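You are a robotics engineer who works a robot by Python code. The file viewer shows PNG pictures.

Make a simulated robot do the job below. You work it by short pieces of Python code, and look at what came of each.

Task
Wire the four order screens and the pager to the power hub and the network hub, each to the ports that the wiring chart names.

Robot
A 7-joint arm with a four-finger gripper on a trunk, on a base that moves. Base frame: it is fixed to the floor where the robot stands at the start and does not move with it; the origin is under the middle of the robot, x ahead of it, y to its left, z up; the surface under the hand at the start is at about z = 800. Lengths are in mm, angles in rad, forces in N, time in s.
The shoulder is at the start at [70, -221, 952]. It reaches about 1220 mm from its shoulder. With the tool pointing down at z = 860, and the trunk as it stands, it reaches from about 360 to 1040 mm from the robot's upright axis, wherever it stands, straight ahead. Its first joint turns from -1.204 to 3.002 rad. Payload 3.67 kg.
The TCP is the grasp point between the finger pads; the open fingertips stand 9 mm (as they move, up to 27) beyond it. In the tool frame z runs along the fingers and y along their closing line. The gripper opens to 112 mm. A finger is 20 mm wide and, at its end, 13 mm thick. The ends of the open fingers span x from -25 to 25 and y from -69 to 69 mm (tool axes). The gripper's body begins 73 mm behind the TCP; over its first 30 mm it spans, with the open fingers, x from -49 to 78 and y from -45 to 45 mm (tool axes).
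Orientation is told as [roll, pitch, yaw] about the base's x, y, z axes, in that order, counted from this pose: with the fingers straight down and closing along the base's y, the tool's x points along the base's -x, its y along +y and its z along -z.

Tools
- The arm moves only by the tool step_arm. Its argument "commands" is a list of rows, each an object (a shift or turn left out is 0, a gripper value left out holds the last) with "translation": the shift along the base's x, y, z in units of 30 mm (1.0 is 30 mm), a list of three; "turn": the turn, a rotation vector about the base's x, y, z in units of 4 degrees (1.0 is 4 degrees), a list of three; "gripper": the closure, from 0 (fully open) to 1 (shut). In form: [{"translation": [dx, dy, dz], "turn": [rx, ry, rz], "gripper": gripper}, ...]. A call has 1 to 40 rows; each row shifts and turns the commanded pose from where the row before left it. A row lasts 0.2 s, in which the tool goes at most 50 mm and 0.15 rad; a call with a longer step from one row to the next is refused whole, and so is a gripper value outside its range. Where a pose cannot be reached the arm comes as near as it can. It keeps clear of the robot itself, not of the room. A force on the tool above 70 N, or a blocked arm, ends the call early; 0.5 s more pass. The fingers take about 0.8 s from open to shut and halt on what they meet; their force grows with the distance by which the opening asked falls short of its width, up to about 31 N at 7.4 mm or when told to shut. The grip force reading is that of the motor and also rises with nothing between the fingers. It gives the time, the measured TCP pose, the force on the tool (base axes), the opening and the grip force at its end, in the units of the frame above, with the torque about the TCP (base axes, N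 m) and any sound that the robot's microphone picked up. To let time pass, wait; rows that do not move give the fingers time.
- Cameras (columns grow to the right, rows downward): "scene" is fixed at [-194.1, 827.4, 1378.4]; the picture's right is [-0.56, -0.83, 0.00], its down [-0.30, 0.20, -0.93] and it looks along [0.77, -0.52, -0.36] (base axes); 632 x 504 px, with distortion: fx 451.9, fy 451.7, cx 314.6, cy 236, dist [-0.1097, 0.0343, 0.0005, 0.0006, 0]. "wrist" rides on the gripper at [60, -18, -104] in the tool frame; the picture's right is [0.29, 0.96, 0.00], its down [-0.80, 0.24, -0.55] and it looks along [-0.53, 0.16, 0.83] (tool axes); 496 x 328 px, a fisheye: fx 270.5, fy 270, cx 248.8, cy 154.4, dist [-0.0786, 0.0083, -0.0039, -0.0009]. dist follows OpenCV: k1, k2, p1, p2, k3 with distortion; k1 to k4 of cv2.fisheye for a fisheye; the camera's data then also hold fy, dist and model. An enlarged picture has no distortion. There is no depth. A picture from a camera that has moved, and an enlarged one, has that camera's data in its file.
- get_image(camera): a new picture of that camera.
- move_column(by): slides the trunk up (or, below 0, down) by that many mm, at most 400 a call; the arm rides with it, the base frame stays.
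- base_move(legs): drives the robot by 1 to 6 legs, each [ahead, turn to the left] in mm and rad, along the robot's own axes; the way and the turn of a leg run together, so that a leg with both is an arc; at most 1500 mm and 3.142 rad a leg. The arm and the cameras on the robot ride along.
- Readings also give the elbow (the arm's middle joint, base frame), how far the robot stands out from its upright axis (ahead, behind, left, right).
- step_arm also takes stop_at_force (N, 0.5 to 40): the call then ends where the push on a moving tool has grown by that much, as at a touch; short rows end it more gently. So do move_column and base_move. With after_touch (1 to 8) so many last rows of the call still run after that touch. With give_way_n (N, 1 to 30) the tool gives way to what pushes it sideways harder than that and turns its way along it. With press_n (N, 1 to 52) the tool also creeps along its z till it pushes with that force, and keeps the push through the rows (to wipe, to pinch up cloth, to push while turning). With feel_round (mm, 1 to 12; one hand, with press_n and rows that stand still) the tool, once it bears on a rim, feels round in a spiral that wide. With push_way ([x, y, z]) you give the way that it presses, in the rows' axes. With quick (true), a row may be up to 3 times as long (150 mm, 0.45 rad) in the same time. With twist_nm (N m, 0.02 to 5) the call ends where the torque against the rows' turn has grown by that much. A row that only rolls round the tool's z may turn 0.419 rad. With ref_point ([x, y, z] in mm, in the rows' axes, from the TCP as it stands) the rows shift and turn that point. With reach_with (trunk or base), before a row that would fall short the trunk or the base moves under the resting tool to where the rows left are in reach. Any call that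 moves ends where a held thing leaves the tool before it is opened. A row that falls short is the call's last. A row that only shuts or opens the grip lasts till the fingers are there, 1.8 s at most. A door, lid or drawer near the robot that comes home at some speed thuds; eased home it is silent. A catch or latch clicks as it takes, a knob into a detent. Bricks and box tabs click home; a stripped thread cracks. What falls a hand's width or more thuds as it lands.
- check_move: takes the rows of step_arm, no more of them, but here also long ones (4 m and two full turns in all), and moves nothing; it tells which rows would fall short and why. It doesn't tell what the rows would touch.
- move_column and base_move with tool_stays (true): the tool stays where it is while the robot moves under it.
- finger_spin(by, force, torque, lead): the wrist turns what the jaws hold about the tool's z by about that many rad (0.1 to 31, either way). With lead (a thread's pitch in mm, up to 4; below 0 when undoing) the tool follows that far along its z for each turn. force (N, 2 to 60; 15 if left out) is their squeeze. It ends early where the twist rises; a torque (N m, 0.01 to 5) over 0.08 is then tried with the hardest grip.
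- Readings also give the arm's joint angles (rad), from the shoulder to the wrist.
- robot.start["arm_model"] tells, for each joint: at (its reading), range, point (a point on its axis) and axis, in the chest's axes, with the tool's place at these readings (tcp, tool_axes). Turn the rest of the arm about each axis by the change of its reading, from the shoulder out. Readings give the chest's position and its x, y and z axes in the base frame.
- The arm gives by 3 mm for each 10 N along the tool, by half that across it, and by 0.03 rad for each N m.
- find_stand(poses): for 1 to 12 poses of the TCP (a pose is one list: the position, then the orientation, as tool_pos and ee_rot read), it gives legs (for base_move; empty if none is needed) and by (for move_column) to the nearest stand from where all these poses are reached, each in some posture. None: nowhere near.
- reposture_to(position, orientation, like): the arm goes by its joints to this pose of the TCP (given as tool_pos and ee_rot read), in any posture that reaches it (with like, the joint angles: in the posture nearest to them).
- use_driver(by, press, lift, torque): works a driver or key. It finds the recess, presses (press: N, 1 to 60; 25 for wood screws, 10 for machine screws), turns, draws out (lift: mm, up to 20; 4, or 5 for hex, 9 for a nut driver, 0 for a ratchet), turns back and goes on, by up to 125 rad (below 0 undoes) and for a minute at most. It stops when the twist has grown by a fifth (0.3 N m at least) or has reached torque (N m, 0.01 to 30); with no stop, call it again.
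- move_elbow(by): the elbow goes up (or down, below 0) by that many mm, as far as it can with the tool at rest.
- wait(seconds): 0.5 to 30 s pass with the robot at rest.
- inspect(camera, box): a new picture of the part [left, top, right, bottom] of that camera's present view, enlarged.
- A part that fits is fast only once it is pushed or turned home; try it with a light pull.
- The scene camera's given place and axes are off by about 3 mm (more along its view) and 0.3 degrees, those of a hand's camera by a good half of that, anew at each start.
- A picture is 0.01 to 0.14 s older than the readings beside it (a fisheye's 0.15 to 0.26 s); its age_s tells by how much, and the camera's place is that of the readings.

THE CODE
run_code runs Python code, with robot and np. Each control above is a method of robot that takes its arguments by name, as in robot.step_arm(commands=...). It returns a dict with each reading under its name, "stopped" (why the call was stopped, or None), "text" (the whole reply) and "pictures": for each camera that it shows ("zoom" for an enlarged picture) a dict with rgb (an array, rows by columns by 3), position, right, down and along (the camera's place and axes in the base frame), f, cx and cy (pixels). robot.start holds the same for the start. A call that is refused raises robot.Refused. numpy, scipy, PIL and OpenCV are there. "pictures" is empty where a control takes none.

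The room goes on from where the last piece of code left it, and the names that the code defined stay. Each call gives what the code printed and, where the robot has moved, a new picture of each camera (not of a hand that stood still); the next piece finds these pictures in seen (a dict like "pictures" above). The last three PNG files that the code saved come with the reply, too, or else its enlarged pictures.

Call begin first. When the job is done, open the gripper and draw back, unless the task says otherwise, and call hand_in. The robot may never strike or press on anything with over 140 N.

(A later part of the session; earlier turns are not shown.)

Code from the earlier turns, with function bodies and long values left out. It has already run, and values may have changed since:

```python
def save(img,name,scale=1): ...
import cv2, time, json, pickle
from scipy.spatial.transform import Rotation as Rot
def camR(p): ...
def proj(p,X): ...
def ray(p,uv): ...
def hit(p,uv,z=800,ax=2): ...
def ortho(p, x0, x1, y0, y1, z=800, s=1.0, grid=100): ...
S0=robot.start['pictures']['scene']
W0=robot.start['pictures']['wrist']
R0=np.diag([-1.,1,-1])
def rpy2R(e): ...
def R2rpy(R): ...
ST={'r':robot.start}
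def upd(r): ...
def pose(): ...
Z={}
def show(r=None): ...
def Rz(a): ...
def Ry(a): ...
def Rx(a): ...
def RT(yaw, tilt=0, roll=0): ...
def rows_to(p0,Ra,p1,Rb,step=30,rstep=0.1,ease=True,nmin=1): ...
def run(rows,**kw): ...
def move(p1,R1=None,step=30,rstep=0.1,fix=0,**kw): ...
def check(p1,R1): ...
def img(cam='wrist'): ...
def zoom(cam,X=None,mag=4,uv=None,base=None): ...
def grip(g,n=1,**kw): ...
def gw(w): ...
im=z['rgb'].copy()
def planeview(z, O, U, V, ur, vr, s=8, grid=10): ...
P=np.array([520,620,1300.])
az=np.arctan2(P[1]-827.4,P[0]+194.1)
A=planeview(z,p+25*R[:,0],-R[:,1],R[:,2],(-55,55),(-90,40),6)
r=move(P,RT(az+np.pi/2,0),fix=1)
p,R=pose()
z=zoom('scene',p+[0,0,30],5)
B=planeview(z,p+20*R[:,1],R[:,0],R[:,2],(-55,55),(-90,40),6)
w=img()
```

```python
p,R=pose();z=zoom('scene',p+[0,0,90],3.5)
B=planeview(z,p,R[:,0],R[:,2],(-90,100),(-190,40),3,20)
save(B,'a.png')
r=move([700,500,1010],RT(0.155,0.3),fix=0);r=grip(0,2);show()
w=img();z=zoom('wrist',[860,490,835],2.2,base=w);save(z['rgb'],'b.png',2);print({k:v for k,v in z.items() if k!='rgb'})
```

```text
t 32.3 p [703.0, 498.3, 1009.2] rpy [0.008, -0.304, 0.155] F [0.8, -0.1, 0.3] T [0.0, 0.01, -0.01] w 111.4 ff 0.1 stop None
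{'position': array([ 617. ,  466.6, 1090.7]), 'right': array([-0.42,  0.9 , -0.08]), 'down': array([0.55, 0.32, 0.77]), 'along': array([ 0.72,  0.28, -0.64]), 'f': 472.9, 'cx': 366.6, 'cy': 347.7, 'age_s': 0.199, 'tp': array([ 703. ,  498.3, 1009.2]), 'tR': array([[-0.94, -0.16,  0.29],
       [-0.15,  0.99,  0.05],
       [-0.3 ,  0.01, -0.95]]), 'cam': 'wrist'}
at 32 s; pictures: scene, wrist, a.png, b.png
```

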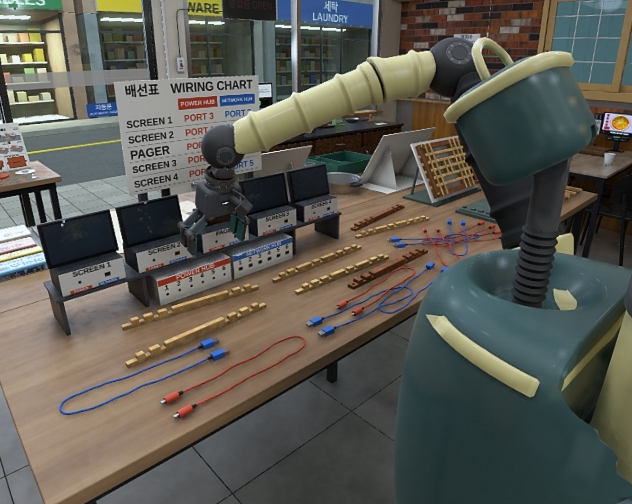

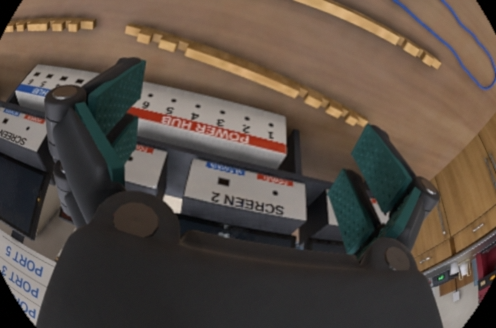

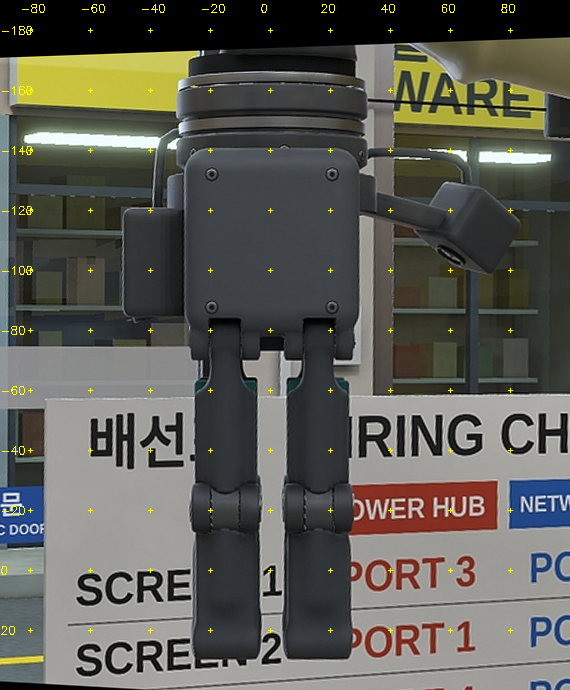

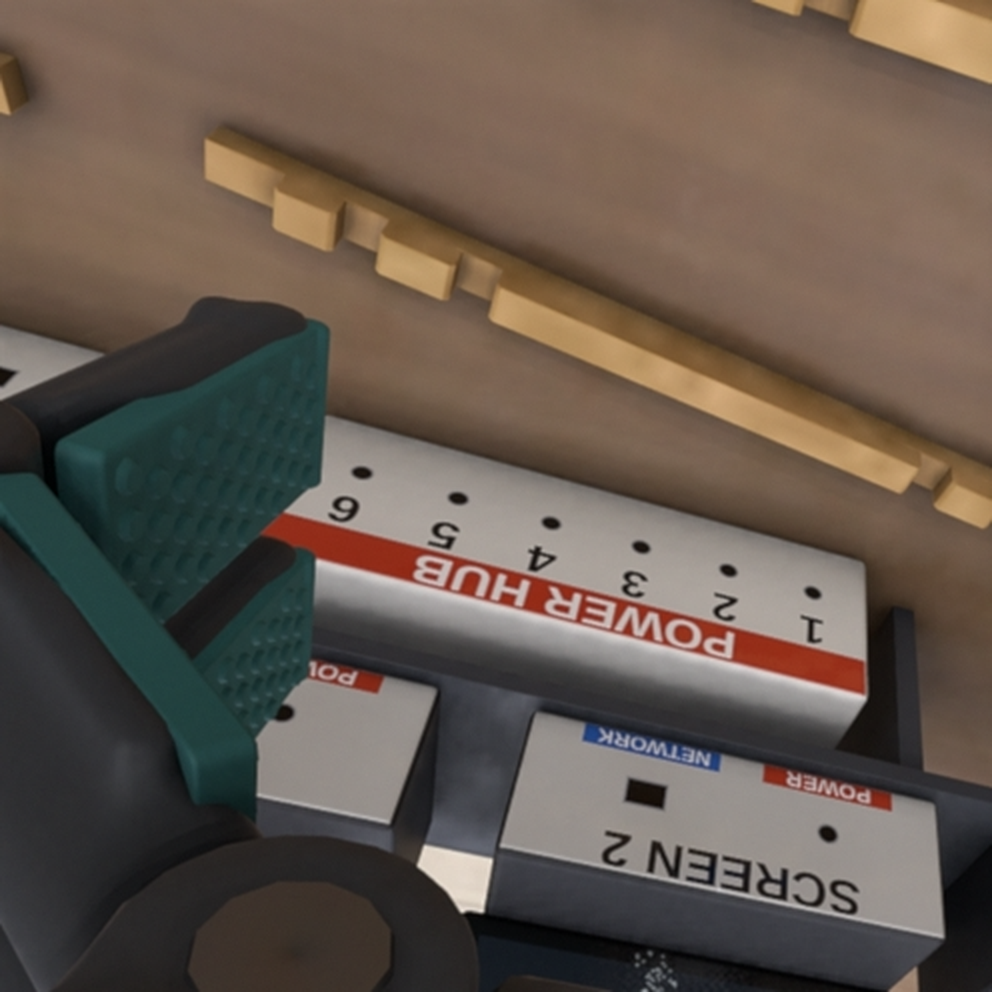

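```python
def tri(obs):
    A=np.zeros((3,3));b=np.zeros(3);L=[]
    for p,uv in obs:
        d=ray(p,uv)[0];M=np.eye(3)-np.outer(d,d);A+=M;b+=M@p['position'];L.append((M,p['position']))
    X=np.linalg.solve(A,b);return X,[round(float(np.linalg.norm(M@(X-o))),2) for M,o in L]
Z['w1']=z
ph_s=[(191,471),(319,427),(442,384),(561,342),(677,301),(787,263)]
ph_w=[(813,593),(728,570),(641,547),(551,523),(458,498),(362,472)]
PH=[]
for a,b in zip(ph_s,ph_w):
    X,e=tri([(Z['ph'],np.array(a)/1.5-.17),(z,np.array(b)/2-.25)]);print(X,e);PH.append(X)
for a,b in [((48,119),(828,834)),((297,45),(646,794))]:
    print(tri([(Z['ph'],np.array(a)/1.5),(z,np.array(b)/2)]))
print(tri([(Z['ph'],np.array((120,595))/1.5),(z,np.array((865,562))/2)]))
print(tri([(Z['ph'],np.array((82,333))/1.5),(z,np.array((867,695))/2)]))
PH=np.array(PH);d=PH[0]-PH[-1];print(np.arctan2(-d[0],d[1]),np.linalg.norm(d)/5)
```

```text
[840.62 581.07 831.4 ] [0.29, 0.29]
[845.52 547.82 831.46] [0.21, 0.21]
[850.16 514.83 831.93] [0.04, 0.04]
[854.54 481.84 832.62] [0.12, 0.12]
[858.35 448.92 833.7 ] [0.4, 0.4]
[863.09 416.2  833.84] [0.54, 0.54]
(array([857.44, 598.77, 923.37]), [0.68, 0.68])
(array([864.88, 536.38, 924.92]), [0.53, 0.53])
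(array([837.77, 602.5 , 805.23]), [0.02, 0.02])
(array([837.11, 602.29, 876.09]), [0.78, 0.78])
0.13548581724061376 33.282600496473826
at 32 s; pictures: none, as the robot has not moved
```

```python
r=move([640,380,1150],RT(0.145,0.3))
YAW=0.14
U=np.array([np.cos(YAW),np.sin(YAW),0]);V=np.array([-np.sin(YAW),np.cos(YAW),0]);UP=np.array([0,0,1.])
O=np.array([840.6,581.1,800])
def rig(X): X=np.asarray(X,float)-O; return np.stack([X@U,X@V,X@UP],-1)
def unrig(a): a=np.asarray(a,float); return O+a[...,0:1]*U+a[...,1:2]*V+a[...,2:3]*UP
print(rig([857.44,598.77,923.37]),rig([864.88,536.38,924.92]))
z1=zoom('scene',unrig([0,0,80]),3);z2=zoom('scene',unrig([0,-400,80]),3.5)
A=planeview(z1,O+19*U,-V,-UP,(-260,240),(-180,10),2.6,20)
B=planeview(z2,O+19*U,-V,-UP,(140,640),(-180,10),2.6,20)
C=planeview(z2,O,-V,-UP,(140,640),(-90,10),2.6,20)
save(np.vstack([A,B,C]),'a.png')
```

```text
[ 19.14  15.15 123.37] [ 17.8  -47.67 124.92]
at 35 s; pictures: scene, wrist, a.png
```

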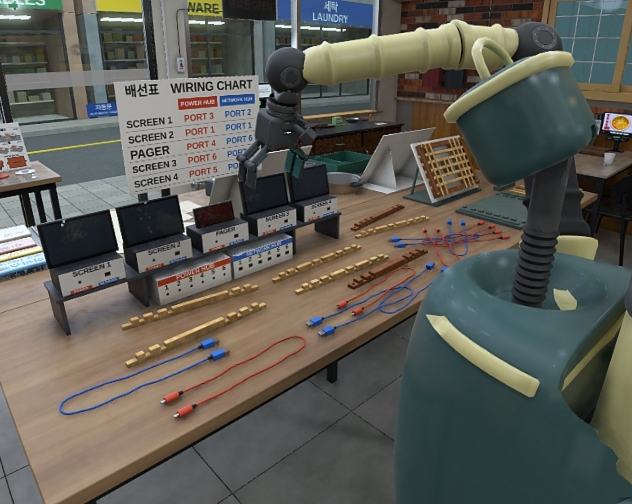

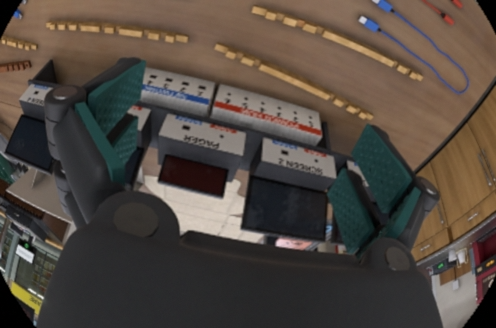

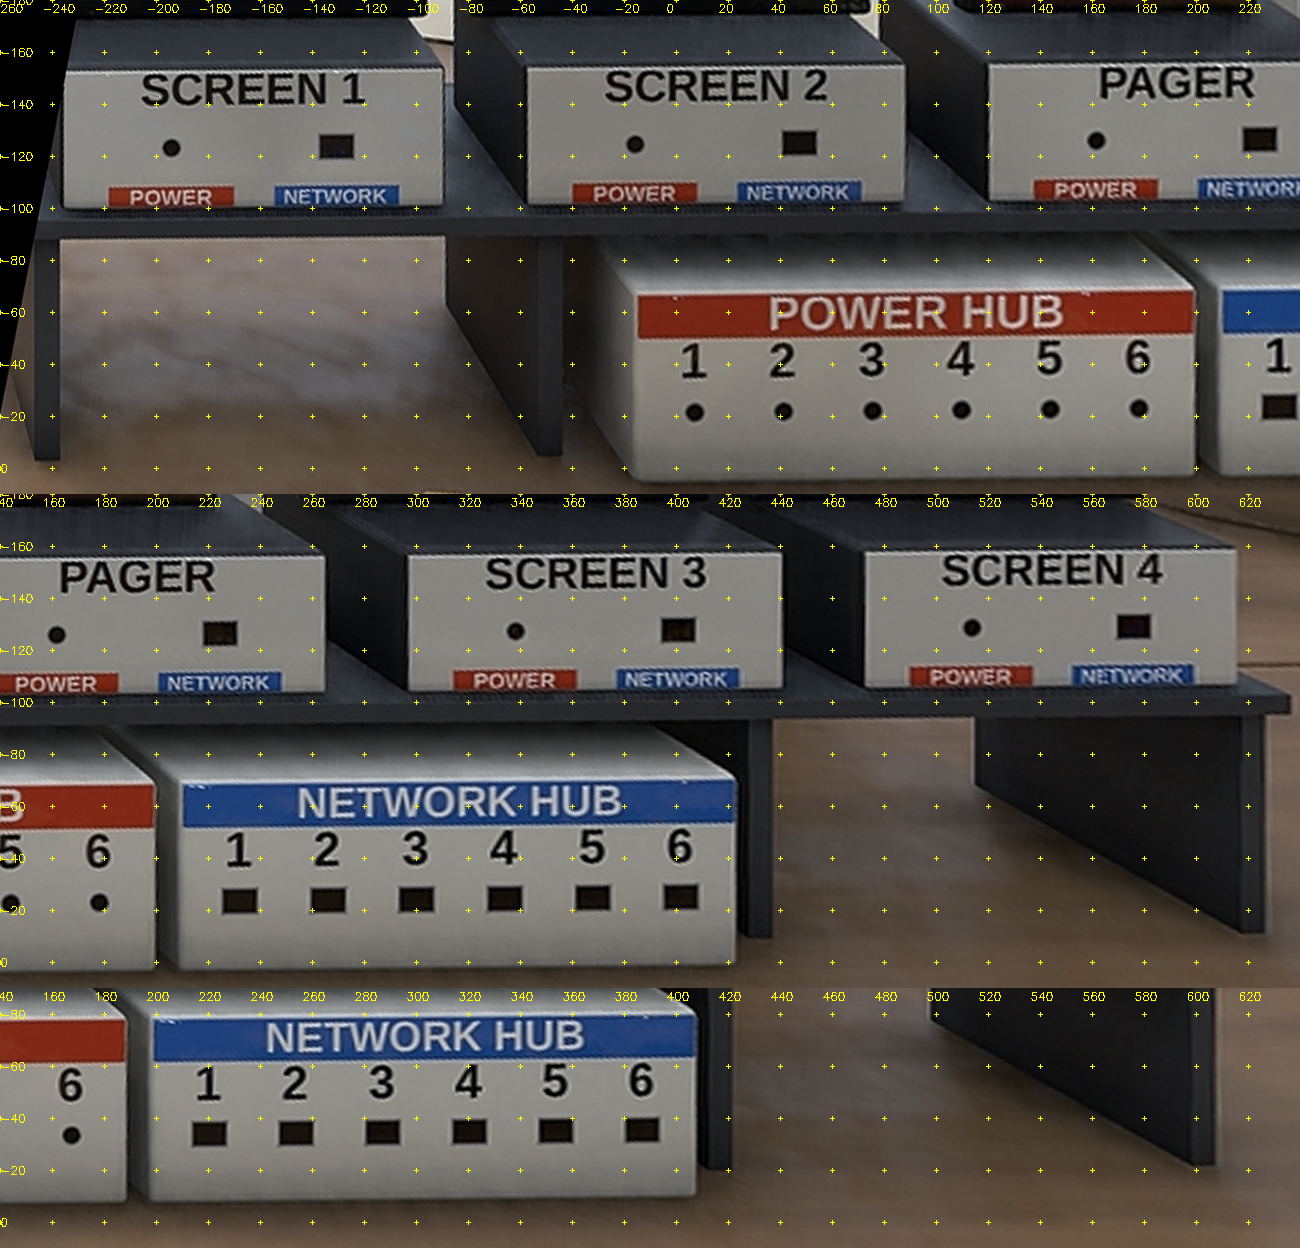

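```python
def setrig(yaw,o):
    global YAW,U,V,O
    YAW=yaw;U=np.array([np.cos(YAW),np.sin(YAW),0]);V=np.array([-np.sin(YAW),np.cos(YAW),0]);O=np.array(o,float)
setrig(0.155,O)
DEV=['S1','S2','PG','S3','S4']
PORT={}
for k in range(6):
    PORT[f'P{k+1}']=unrig([0,-33.6*k,31]);PORT[f'N{k+1}']=unrig([0,-221-33.6*k,31])
for i,d in enumerate(DEV):
    PORT[d+'p']=unrig([19,194-178.5*i,123]);PORT[d+'n']=unrig([19,131-178.5*i,123])
def isround(n): return n.endswith('p') or (n[0]=='P' and n[1].isdigit())
def findport(z,n,X=None,half=15,s=10,dbg=None):
    X=PORT[n] if X is None else X
    H,W=z['rgb'].shape[:2]
    if (X-z['position'])@z['along']<20: return None
    uv=proj(z,[X+a*9*V+b*7*UP for a in(-1,1) for b in(-1,1)])
    if uv.min()<2 or uv[:,0].max()>W-3 or uv[:,1].max()>H-3: return None
    im=planeview(z,X,-V,-UP,(-half,half),(-half,half),s,0).astype(float)
    g=im.mean(2);bg=np.percentile(g,60)
    if bg<70: return None
    dk=np.percentile(g,1.5);m=(g<(bg+dk)/2).astype(np.uint8)
    nl,lab,st,cen=cv2.connectedComponentsWithStats(m)
    best=None
    for i in range(1,nl):
        x,y,w,h,a=st[i];w/=s;h/=s;a/=s*s
        if x==0 or y==0 or x+st[i][2]>=m.shape[1] or y+st[i][3]>=m.shape[0]: continue
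        ok=(5.5<w<8.5 and 5.5<h<8.8 and .7<a/w/h<.86) if isround(n) else (11.5<w<15 and 7.8<h<11.5 and a/w/h>.85)
        if ok:
            c=cen[i]/s-half
            if best is None or np.hypot(*c)<np.hypot(*best[0]): best=(c,w,h)
    if best is None: return None
    c,w,h=best;Xh=X-c[0]*V-c[1]*UP
    return dict(n=n,uv=proj(z,Xh)[0],X=Xh,w=w,h=h)
VIEWS=[]
def survey(targets,mag=2.5):
    w=img();obs=[]
    for X in targets:
        z=zoom('wrist',X,mag,base=w)
        for n in PORT:
            o=findport(z,n)
            if o and n not in [q['n'] for q in obs]:
                o['d']=camR(z)@ray(z,o['uv'])[0];obs.append(o)
    p,R=pose()
    VIEWS.append(dict(cp=np.array(w['position']),cR=camR(w),tp=p,tR=R,obs=obs,q=ST['r']['joint angles']))
    print(rig(p),R.T@(w['position']-p),[(o['n'],np.round(rig(o['X'])-rig(PORT[o['n']]),1)[1:].tolist(),o['w'],o['h']) for o in obs])
    return z
for v,u,h,tilt,dy in [(150,-110,190,0.2,0),(-20,-110,190,0.2,0),(-90,-90,100,0.0,0),(-200,-110,190,0.2,0),(-300,-90,100,0,0),(-370,-110,190,0.2,0),(-550,-110,190,0.2,0)]:
    move(unrig([u,v,h]),RT(YAW+dy,tilt))
    z=survey([unrig([0,v,31]),unrig([19,v,123])])
```

```text
[-111.85  151.48  188.9 ] [  58.87  -16.28 -104.4 ] [('S1p', [-0.6, 1.6], np.float64(6.5), np.float64(6.5)), ('S1n', [0.7, 1.7], np.float64(12.6), np.float64(8.8))]
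[-109.83  -16.95  191.1 ] [  61.01  -16.82 -105.52] [('P1', [0.3, 1.6], np.float64(6.6), np.float64(6.3)), ('P2', [0.7, 1.8], np.float64(6.6), np.float64(6.4)), ('P3', [1.1, 1.7], np.float64(6.6), np.float64(6.4)), ('P4', [1.5, 1.8], np.float64(6.6), np.float64(6.5)), ('S2p', [-0.3, 0.8], np.float64(6.6), np.float64(6.4)), ('S2n', [0.4, 1.1], np.float64(12.8), np.float64(8.9))]
[-90.68 -91.3   98.7 ] [  61.16  -19.01 -104.76] [('P2', [-3.4, 1.0], np.float64(6.6), np.float64(6.5)), ('P3', [-2.6, 1.0], np.float64(6.6), np.float64(6.5)), ('P4', [-1.8, 1.0], np.float64(6.5), np.float64(6.5)), ('P5', [-1.0, 1.1], np.float64(6.6), np.float64(6.5)), ('P6', [-0.3, 1.1], np.float64(6.4), np.float64(6.4))]
[-109.15 -200.45  191.1 ] [  60.15  -16.93 -105.85] [('N1', [-0.6, 3.3], np.float64(12.7), np.float64(8.8)), ('N2', [-0.0, 3.4], np.float64(12.8), np.float64(8.9)), ('N3', [0.5, 3.5], np.float64(12.8), np.float64(8.9)), ('P4', [-2.3, 2.7], np.float64(6.5), np.float64(6.3)), ('P5', [-1.7, 2.8], np.float64(6.5), np.float64(6.3)), ('P6', [-1.1, 2.9], np.float64(6.6), np.float64(6.4)), ('PGp', [-1.1, 1.8], np.float64(6.5), np.float64(6.5)), ('PGn', [0.0, 2.1], np.float64(12.7), np.float64(8.9))]
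[ -90.51 -301.34  100.2 ] [  60.25  -16.51 -103.83] [('N1', [-4.0, -0.9], np.float64(12.8), np.float64(9.0)), ('N2', [-3.4, -0.8], np.float64(12.8), np.float64(9.0)), ('N3', [-2.7, -0.8], np.float64(12.9), np.float64(8.9)), ('N4', [-2.0, -0.8], np.float64(12.8), np.float64(9.0)), ('N5', [-1.4, -0.7], np.float64(12.8), np.float64(9.0))]
[-109.4  -367.82  189.5 ] [  60.9   -16.55 -104.57] [('N2', [-4.9, -0.1], np.float64(13.0), np.float64(9.0)), ('N3', [-4.5, -0.1], np.float64(12.9), np.float64(9.1)), ('N4', [-4.1, -0.0], np.float64(12.9), np.float64(9.0)), ('N5', [-3.7, 0.0], np.float64(13.0), np.float64(9.0)), ('N6', [-3.4, 0.1], np.float64(12.9), np.float64(9.1)), ('S3p', [-2.8, -0.5], np.float64(6.6), np.float64(6.5)), ('S3n', [-2.2, -0.3], np.float64(12.8), np.float64(8.9))]
short by [-1.03 -3.81  1.4 ] time: 51.1
tool_pos: [815.8, 16.9, 991.4]
ee_rot: [0.0, -0.199, 0.162]
wrist_force: [1.0, 0.2, -1.2]
torque: [0.02, 0.03, 0.03]
gripper_width: 111.4
finger_force: 0.1
joint angles: [2.623, 0.82, 0.595, 1.73, -1.045, -1.248, 0.501]
elbow: [370.8, -250.6, 1260.2]
joints allow a turn about the tool's z
[-111.6  -553.61  191.4 ] [  59.07  -15.24 -104.13] [('S4p', [-4.5, 1.6], np.float64(6.6), np.float64(6.5)), ('S4n', [-3.5, 1.6], np.float64(12.7), np.float64(8.9))]
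at 51 s; pictures: scene, wrist, 072_zoom.png, 075_zoom.png, 076_zoom.png
```

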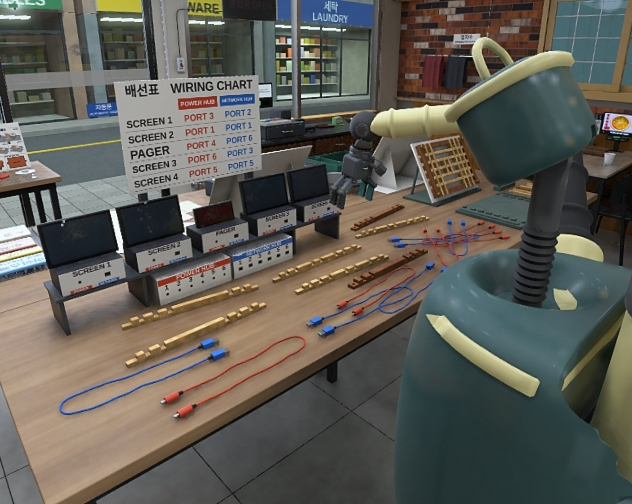

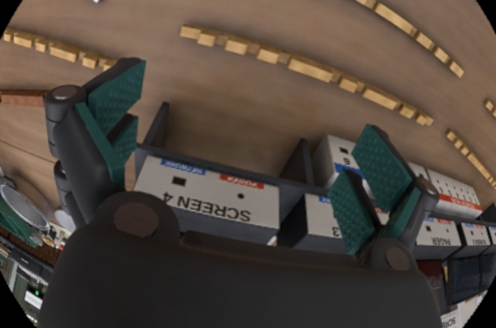

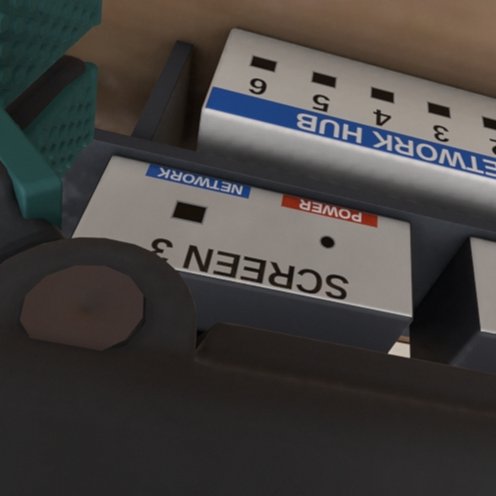

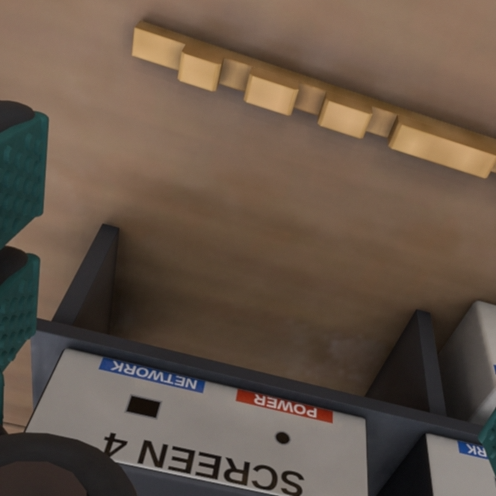

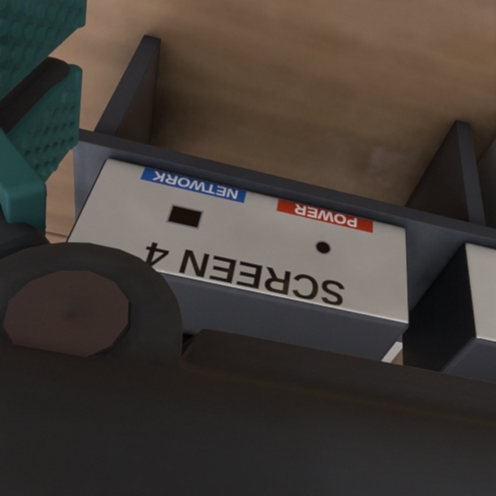

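```python
def survey(targets,mag=2.5,quiet=True):
    w=img();obs=[]
    for X in targets:
        z=zoom('wrist',X,mag,base=w)
        for n in PORT:
            o=findport(z,n)
            if o and n not in [q['n'] for q in obs]:
                o['d']=camR(z)@ray(z,o['uv'])[0];obs.append(o)
    p,R=pose()
    VIEWS.append(dict(cp=np.array(w['position']),cR=camR(w),tp=p,tR=R,obs=obs,q=ST['r']['joint angles']))
    print(rig(p),R.T@(w['position']-p),[o['n'] for o in obs])
    return z
L=[(-500,-130,200,0.5,-0.4),(-430,-150,220,0.4,0.0),(-420,-100,150,0.3,0.4),(-330,-140,110,0.7,0.0),(-250,-130,160,0.4,-0.4),(-250,-180,230,0.4,0.0),(-170,-120,110,0.6,0.3),(-130,-170,220,0.4,0.0),(-100,-130,150,0.4,-0.4),(-50,-100,110,0.5,0.3),(30,-170,230,0.4,0.0),(90,-120,170,0.4,-0.4),(70,-120,170,0.4,0.4),(170,-100,150,0.6,0)]
for v,u,h,tilt,dy in L:
    move(unrig([u,v,h]),RT(YAW+dy,tilt))
    vv=v-(u-60)*np.tan(dy)
    z=survey([unrig([0,vv+s,31]) for s in (-70,70)]+[unrig([19,vv+s,123]) for s in (-70,70)],2.5)
SOBS=[]
move(unrig([-250,-300,400]),RT(YAW,0))
for n in PORT:
    if n in [o['n'] for o in SOBS]: continue
    z=zoom('scene',PORT[n],6)
    for m in PORT:
        o=findport(z,m)
        if o and m not in [q['n'] for q in SOBS]:
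            o['d']=camR(z)@ray(z,o['uv'])[0];SOBS.append(o)
print([o['n'] for o in SOBS])
save(np.zeros((8,8,3)),'a.png')
```

```text
[-129.29 -499.02  199.5 ] [  61.05  -18.45 -104.75] ['S4p', 'S4n']
[-149.72 -429.64  219.8 ] [  60.16  -15.99 -105.4 ] ['N6', 'S3n', 'S4p', 'N2', 'N3', 'N4', 'N5', 'S3p']
[ -98.96 -418.94  150.8 ] [  59.42  -15.93 -105.58] ['N4', 'N5', 'N6', 'N1', 'N2', 'N3', 'S3p', 'S3n']
[-141.11 -330.48  112.  ] [  59.8   -16.08 -105.12] ['N4', 'N5', 'N6', 'S3p', 'S3n', 'N1', 'N2', 'N3', 'PGn']
[-129.16 -249.45  157.5 ] [  60.35  -17.03 -105.27] ['N3', 'N4', 'N5', 'N6', 'S3p', 'N1', 'N2', 'P6', 'PGn', 'S4n']
[-179.93 -247.29  230.8 ] [  60.57  -17.86 -104.88] ['N1', 'N2', 'N3', 'N4', 'N5', 'PGn', 'S3p', 'P2', 'P3', 'P4', 'P5', 'P6', 'PGp']
[-121.58 -171.79  109.5 ] [  58.86  -15.6  -103.66] ['P4', 'P5', 'P6', 'P1', 'P2', 'P3', 'S2p', 'S2n', 'PGp']
[-167.74 -129.76  220.7 ] [  61.53  -15.65 -104.83] ['N1', 'P3', 'P4', 'P5', 'N5', 'P6', 'PGp', 'P1', 'P2', 'S2p', 'S2n', 'N6']
[-132.19 -101.71  149.6 ] [  61.74  -17.91 -105.51] ['N1', 'N2', 'P6', 'PGp', 'P2', 'P3', 'P4', 'P5', 'S2n']
[-99.14 -49.59 109.2 ] [  60.47  -17.12 -105.69] ['P1', 'P2', 'P3', 'P4', 'P6', 'S2p', 'PGp']
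[-172.57   31.11  231.6 ] [  62.38  -18.24 -103.97] ['P1', 'P2', 'P3', 'P4', 'S2p', 'S2n', 'S1n', 'N1']
[-118.41   90.77  167.9 ] [  61.74  -18.34 -105.06] ['P1', 'P2', 'P3', 'S2p', 'S2n', 'S1n', 'N5']
[-118.14   67.85  171.  ] [  61.55  -16.19 -103.05] ['P2', 'S1p', 'S1n']
[-100.93  170.22  149.3 ] [  61.31  -15.94 -103.47] ['P1', 'P2', 'S1n', 'S1p']
['P1', 'P2', 'P3', 'P4', 'P5', 'S2p', 'N1', 'N2', 'N3', 'N4', 'N5', 'P6', 'N6', 'PGp', 'PGn', 'S1p', 'S1n', 'S2n', 'S3p', 'S3n', 'S4p', 'S4n']
at 89 s; pictures: scene, wrist, a.png
```

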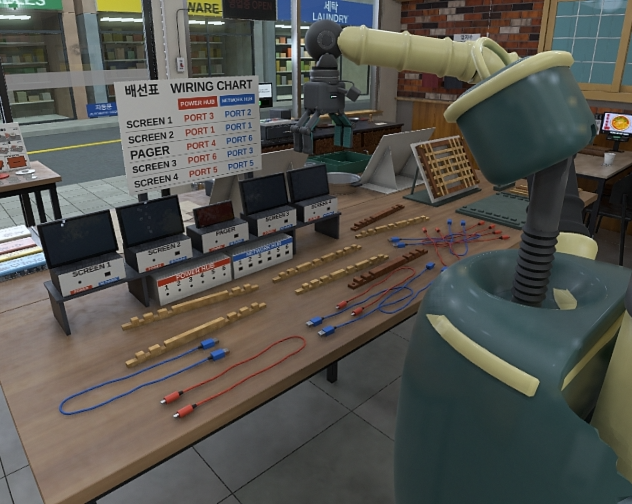

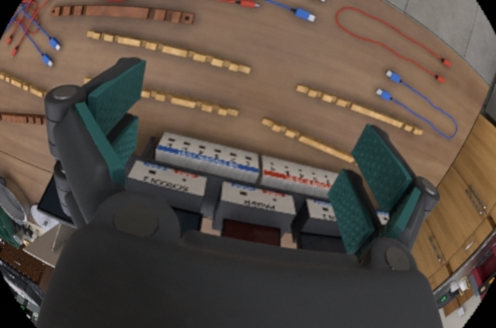

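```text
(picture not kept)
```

```python
from scipy.optimize import least_squares
names=list(PORT)
def BA(sp=0.7,sr=0.003,so=0.0005,use='cam'):
    nv=len(VIEWS)
    def unpack(x):
        P=dict(zip(names,x[:66].reshape(22,3)));return P,x[66:72],x[72:78],x[78:].reshape(nv,6)
    def res(x,det=False):
        P,m,s,nz=unpack(x);out=[];ob=[]
        Rm=Rot.from_rotvec(m[3:]).as_matrix()
        for v,e in zip(VIEWS,nz):
            cR=Rot.from_rotvec(e[3:]).as_matrix()@Rm@v['cR']
            cp=(v['cp'] if use=='cam' else v['tp']+v['tR']@np.array([60.5,-17,-104.7]))+v['cR'].T@(m[:3]+e[:3])
            for o in v['obs']:
                d=cR@(P[o['n']]-cp);d/=np.linalg.norm(d);ob.append((d-o['d'])/so)
            out.append(e/np.array([sp]*3+[sr]*3))
        cR=Rot.from_rotvec(s[3:]).as_matrix()@camR(S0);cp=S0['position']+s[:3]
        for o in SOBS:
            d=cR@(P[o['n']]-cp);d/=np.linalg.norm(d);ob.append((d-o['d'])/0.0002)
        out.append(m/np.array([2]*3+[.004]*3));out.append(s/np.array([3]*3+[.005]*3))
        if det: return np.array(ob)
        return np.concatenate(ob+out)
    x0=np.r_[np.concatenate([PORT[n] for n in names]),np.zeros(12+6*nv)]
    sol=least_squares(res,x0,loss='soft_l1',x_scale='jac',max_nfev=60)
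    return unpack(sol.x),res(sol.x,True),sol.cost
for use in('tp','cam'):
    (P,m,s,nz),ob,c=BA(use=use)
    print(use,c,np.percentile(np.linalg.norm(ob,axis=1),[50,90,99,100]))
    with np.printoptions(precision=4): print(m,s,nz.std(0))
for n in names: print(n,rig(P[n]))
```

```text
tp 31.512463372810146 [0.22 0.44 0.88 0.98]
[-2.1319 -0.7389 -2.4739  0.0021 -0.0033 -0.0012] [-0.8044  1.6095  1.388   0.0021 -0.0003 -0.0008] [0.5922 0.3487 0.4144 0.0023 0.0018 0.0022]
cam 29.411172322772185 [0.21 0.43 0.84 1.42]
[-0.3036 -0.5172 -2.9075  0.0027 -0.0027  0.0005] [-1.176   2.4738  0.7303  0.0012  0.0002  0.0007] [0.5211 0.2998 0.4665 0.0016 0.0023 0.0022]
P1 [ 3.51  1.46 28.22]
N1 [   3.41 -222.4    28.47]
P2 [  3.6  -32.52  28.22]
N2 [   3.46 -256.37   28.44]
P3 [  3.52 -66.54  28.24]
N3 [   3.45 -290.36   28.44]
P4 [   3.48 -100.55   28.28]
N4 [   3.44 -324.33   28.45]
P5 [   3.4  -134.53   28.36]
N5 [   3.41 -358.31   28.51]
P6 [   3.45 -168.5    28.36]
N6 [   3.42 -392.3    28.55]
S1p [ 23.56 196.4  121.1 ]
S1n [ 23.64 132.44 121.1 ]
S2p [ 23.43  16.5  121.22]
S2n [ 23.44 -47.5  121.28]
PGp [  23.34 -163.41  121.37]
PGn [  23.57 -227.27  121.33]
S3p [  23.61 -343.2   121.31]
S3n [  23.55 -407.25  121.39]
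S4p [  23.43 -523.18  121.54]
S4n [  23.16 -587.03  121.81]
at 89 s; pictures: none, as the robot has not moved
```

```python
setrig(0.155,unrig([3.47,-195.45,0]))
for k in range(6):
    PORT[f'P{k+1}']=unrig([0,197-34*k,28.35]);PORT[f'N{k+1}']=unrig([0,-27-34*k,28.35])
for i,d in enumerate(DEV):
    PORT[d+'p']=unrig([20,392-180*i,121.35]);PORT[d+'n']=unrig([20,328-180*i,121.35])
print(max(np.linalg.norm(PORT[n]-P[n]) for n in names),O)
MW=m.copy();MS=s.copy()
def corr(z,cam):
    z=dict(z);cR=camR(z)
    if cam=='wrist':
        z['position']=np.array(z['position'])+cR.T@MW[:3];cR=Rot.from_rotvec(MW[3:]).as_matrix()@cR
    else:
        z['position']=np.array(z['position'])+MS[:3];cR=Rot.from_rotvec(MS[3:]).as_matrix()@cR
    z['right'],z['down'],z['along']=cR;z['cam']=cam;z['tp'],z['tR']=pose()
    return z
def img(cam='wrist'): return corr(robot.get_image(camera=cam)['pictures'][cam],cam)
SC=corr(S0,'scene')
def zoom(cam,X=None,mag=4,uv=None,base=None):
    if base is None: base=SC if cam=='scene' else img('wrist')
    H,W=base['rgb'].shape[:2]
    if uv is None: uv=proj(base,X)[0]
    w=W/mag/2;h=H/mag/2
    if cam=='wrist': w=h=min(W/mag/2,H/2)
    u=min(max(uv[0],w),W-w);v=min(max(uv[1],h),H-h)
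    r=robot.inspect(camera=cam,box=[int(round(u-w)),int(round(v-h)),int(round(u+w)),int(round(v+h))])
    return corr(r['pictures']['zoom'],cam)
def top(z,u0,u1,v0,v1,h=5,s=2,grid=50):
    # rig-frame map: up=+u, right=-v ; labels in rig coordinates
    W=int((v1-v0)*s);H=int((u1-u0)*s)
    vv,uu=np.meshgrid(v1-np.arange(W)/s,u1-np.arange(H)/s)
    X=unrig(np.stack([uu.ravel(),vv.ravel(),np.full(uu.size,h)],1))
    zs=z if isinstance(z,list) else [z]
    im=np.zeros((H,W,3),np.uint8);bw=np.zeros((H,W))
    for q in zs:
        uv=proj(q,X).astype(np.float32);hh,ww=q['rgb'].shape[:2]
        a=cv2.remap(np.ascontiguousarray(q['rgb']),uv[:,0].reshape(H,W),uv[:,1].reshape(H,W),cv2.INTER_CUBIC)
        wt=np.minimum(np.minimum(uv[:,0],ww-1-uv[:,0]),np.minimum(uv[:,1],hh-1-uv[:,1]))*((X-q['position'])@q['along']>0)
        wt=wt.reshape(H,W);k=wt>bw;im[k]=a[k];bw[k]=wt[k]
    if grid:
        for u in np.arange(np.ceil(u0/grid)*grid,u1,grid):
            b=int(round((u1-u)*s));cv2.putText(im,str(int(u)),(0,b+4),0,0.4,(255,255,0),1)
            for v in np.arange(np.ceil(v0/grid)*grid,v1,grid):
                cv2.drawMarker(im,(int(round((v1-v)*s)),b),(255,255,0),cv2.MARKER_CROSS,4,1)
        for v in np.arange(np.ceil(v0/grid)*grid,v1,grid):
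            cv2.putText(im,str(int(v)),(int(round((v1-v)*s))-14,12),0,0.4,(255,255,0),1)
    return im
MAP0=top(SC,-480,120,-1050,600,10,0.85,100);save(MAP0,'map0.png')
print(rig([24,302,800]))
T=unrig([-250,-770,330]);print(check(T,RT(YAW-0.3,-0.35)))
```

```text
0.7001163734276991 [874.2  388.53 800.  ]
[-853.37   45.76    0.  ]
every row is in reach
at 89 s; pictures: scene, wrist, map0.png
```

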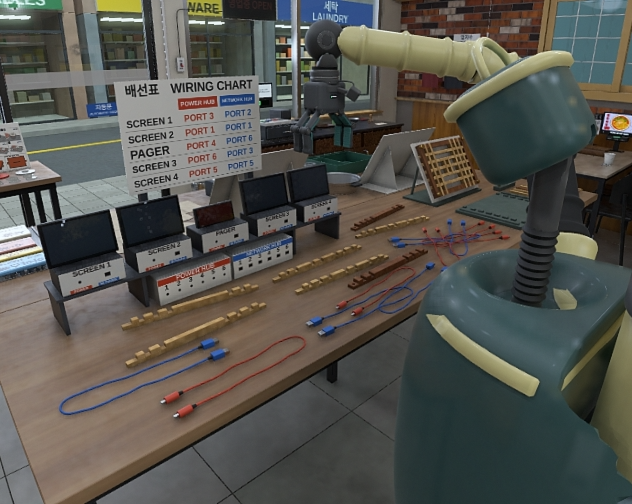

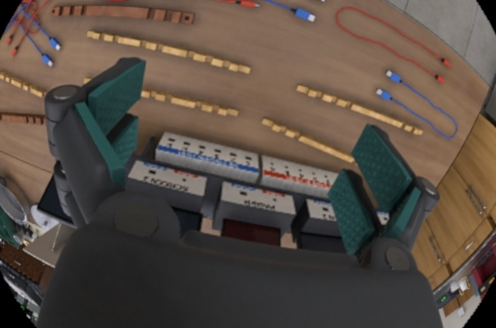

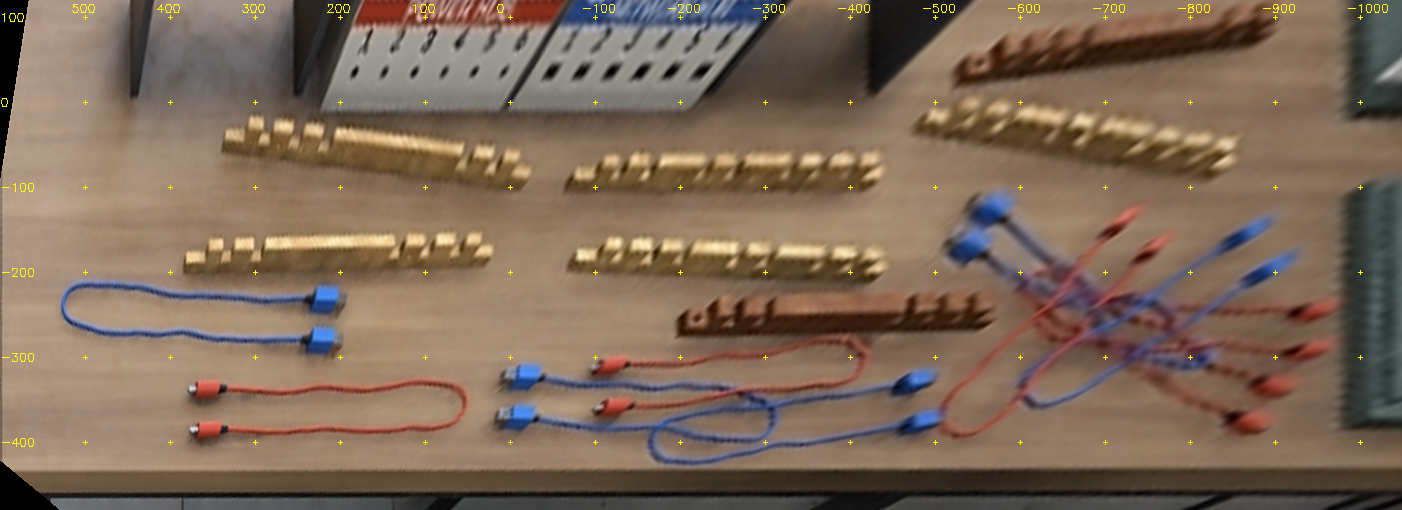

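```python
move(unrig([-270,-720,260]),RT(YAW-0.3,-0.2));show()
w=img();zs=[zoom('wrist',unrig([u,v,5]),3,base=w) for u,v in [(-270,-700),(-270,-860),(-200,-600),(-330,-580),(-170,-800)]]
save(top(zs,-420,-80,-1000,-480,6,2.6),'a.png')
z=zoom('wrist',unrig([-265,-690,5]),4,base=w);save(z['rgb'][::-1,::-1],'b.png',2)
```

```text
short by [ 1.91 -1.08 -4.5 ] time: 94.9
tool_pos: [720.5, -365.6, 1055.5]
ee_rot: [0.004, 0.197, -0.144]
wrist_force: [-0.3, 0.4, 0.5]
torque: [-0.02, -0.02, 0.05]
gripper_width: 111.4
finger_force: 0.0
joint angles: [2.71, 1.15, 0.623, 1.269, -1.206, -2.012, 0.227]
elbow: [297.4, -358.4, 1150.6]
joints allow a turn about the t
t 94.9 p [720.5, -365.6, 1055.5] rpy [0.004, 0.197, -0.144] F [-0.3, 0.4, 0.5] T [-0.02, -0.02, 0.05] w 111.4 ff 0.0 stop None
at 95 s; pictures: scene, wrist, a.png, b.png
```

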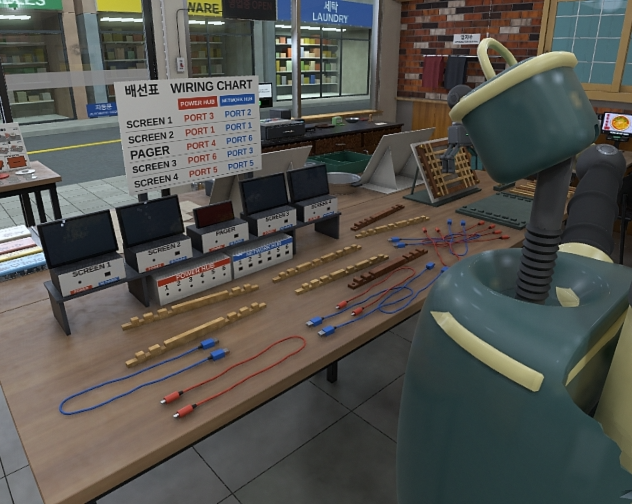

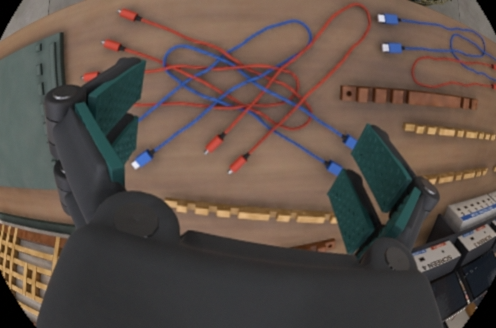

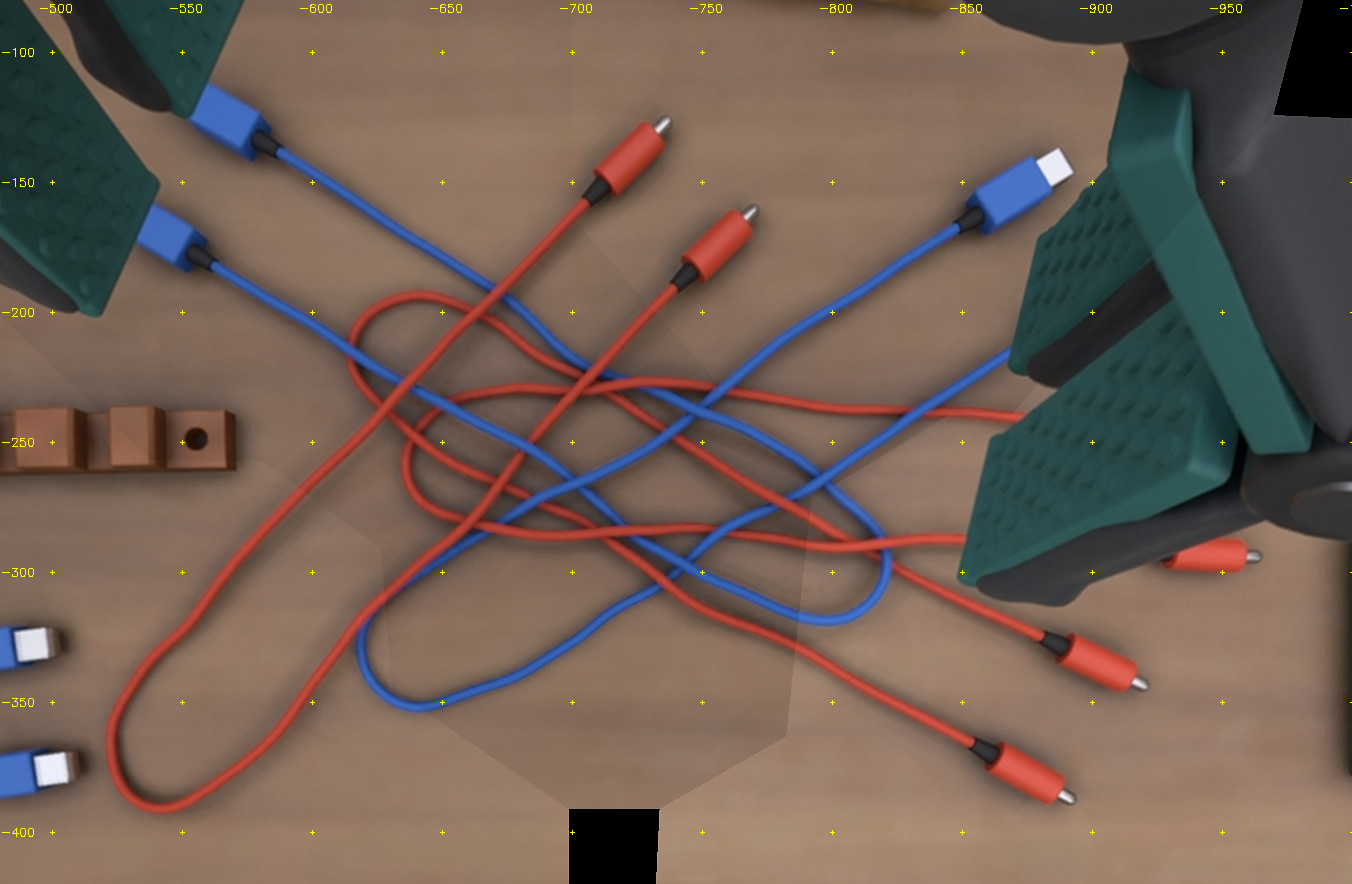

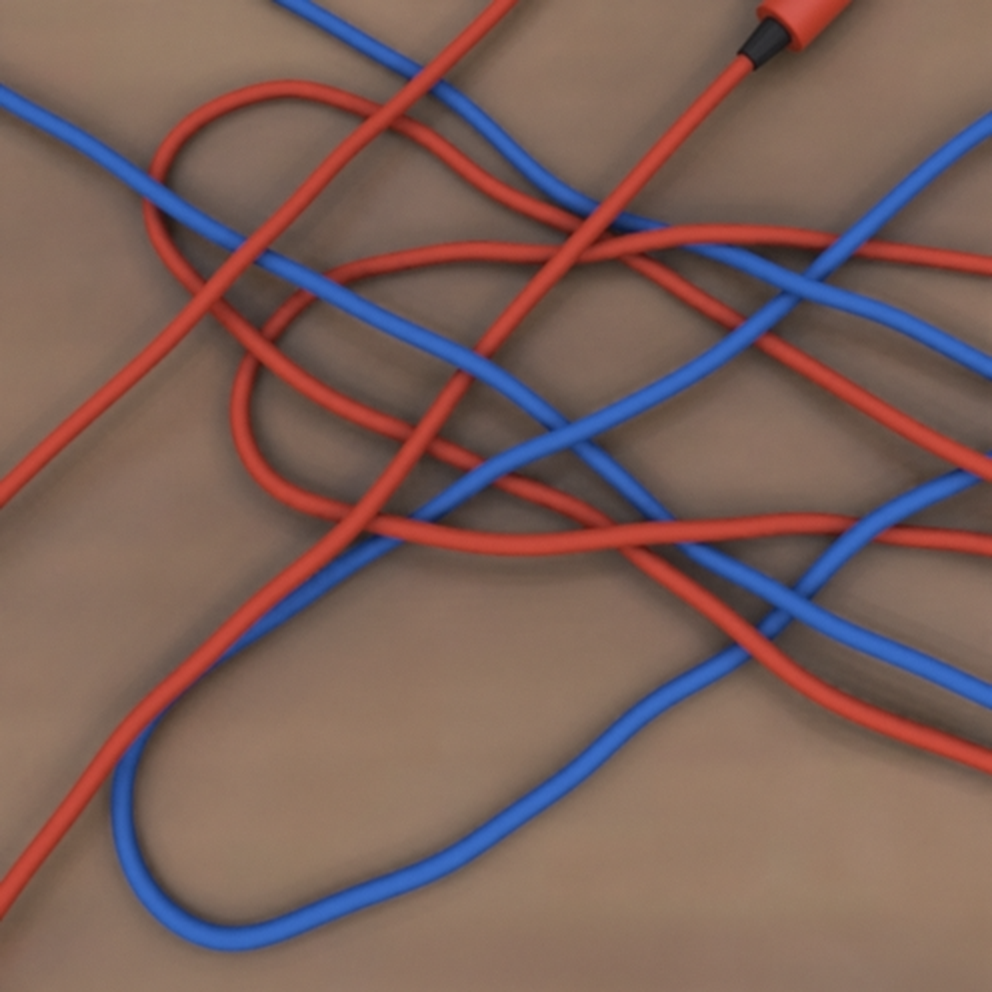

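```python
move(unrig([-330,-250,260]),RT(YAW,-0.15))
w=img();zs=[zoom('wrist',unrig([u,v,5]),3,base=w) for u,v in [(-350,-250),(-350,-100),(-350,-420)]]
save(top(zs,-450,-220,-530,30,4,2.4),'a.png')
move(unrig([-260,215,90]),RT(YAW-np.pi/2,0));show()
w=img();z=zoom('wrist',unrig([-257,220,8]),3.5,base=w);Z['b1']=z
A=top(z,-300,-215,185,260,15,8,10)
z=zoom('scene',unrig([-257,220,8]),8);Z['b1s']=z
B=planeview(z,unrig([-290,220,0]),-V,-UP,(-40,35),(-60,25),8,10)
save(np.hstack([A,B]),'b.png')
```

```text
short by [0.45 3.52 4.9 ] time: 99.2
tool_pos: [587.2, 94.1, 1064.9]
ee_rot: [0.0, 0.155, 0.155]
wrist_force: [0.0, -0.6, 0.5]
torque: [-0.02, -0.01, 0.0]
gripper_width: 111.4
finger_force: 0.0
joint angles: [2.737, 0.895, 0.834, 2.007, -0.773, -1.679, 0.817]
elbow: [322.2, -277.6, 1260.1]
joints allow a turn about the tool'
t 103.7 p [583.4, 560.8, 890.0] rpy [-0.008, -0.002, -1.414] F [-0.2, -1.1, -0.7] T [-0.02, 0.0, 0.0] w 111.4 ff 0.0 stop None
at 104 s; pictures: scene, wrist, a.png, b.png
```

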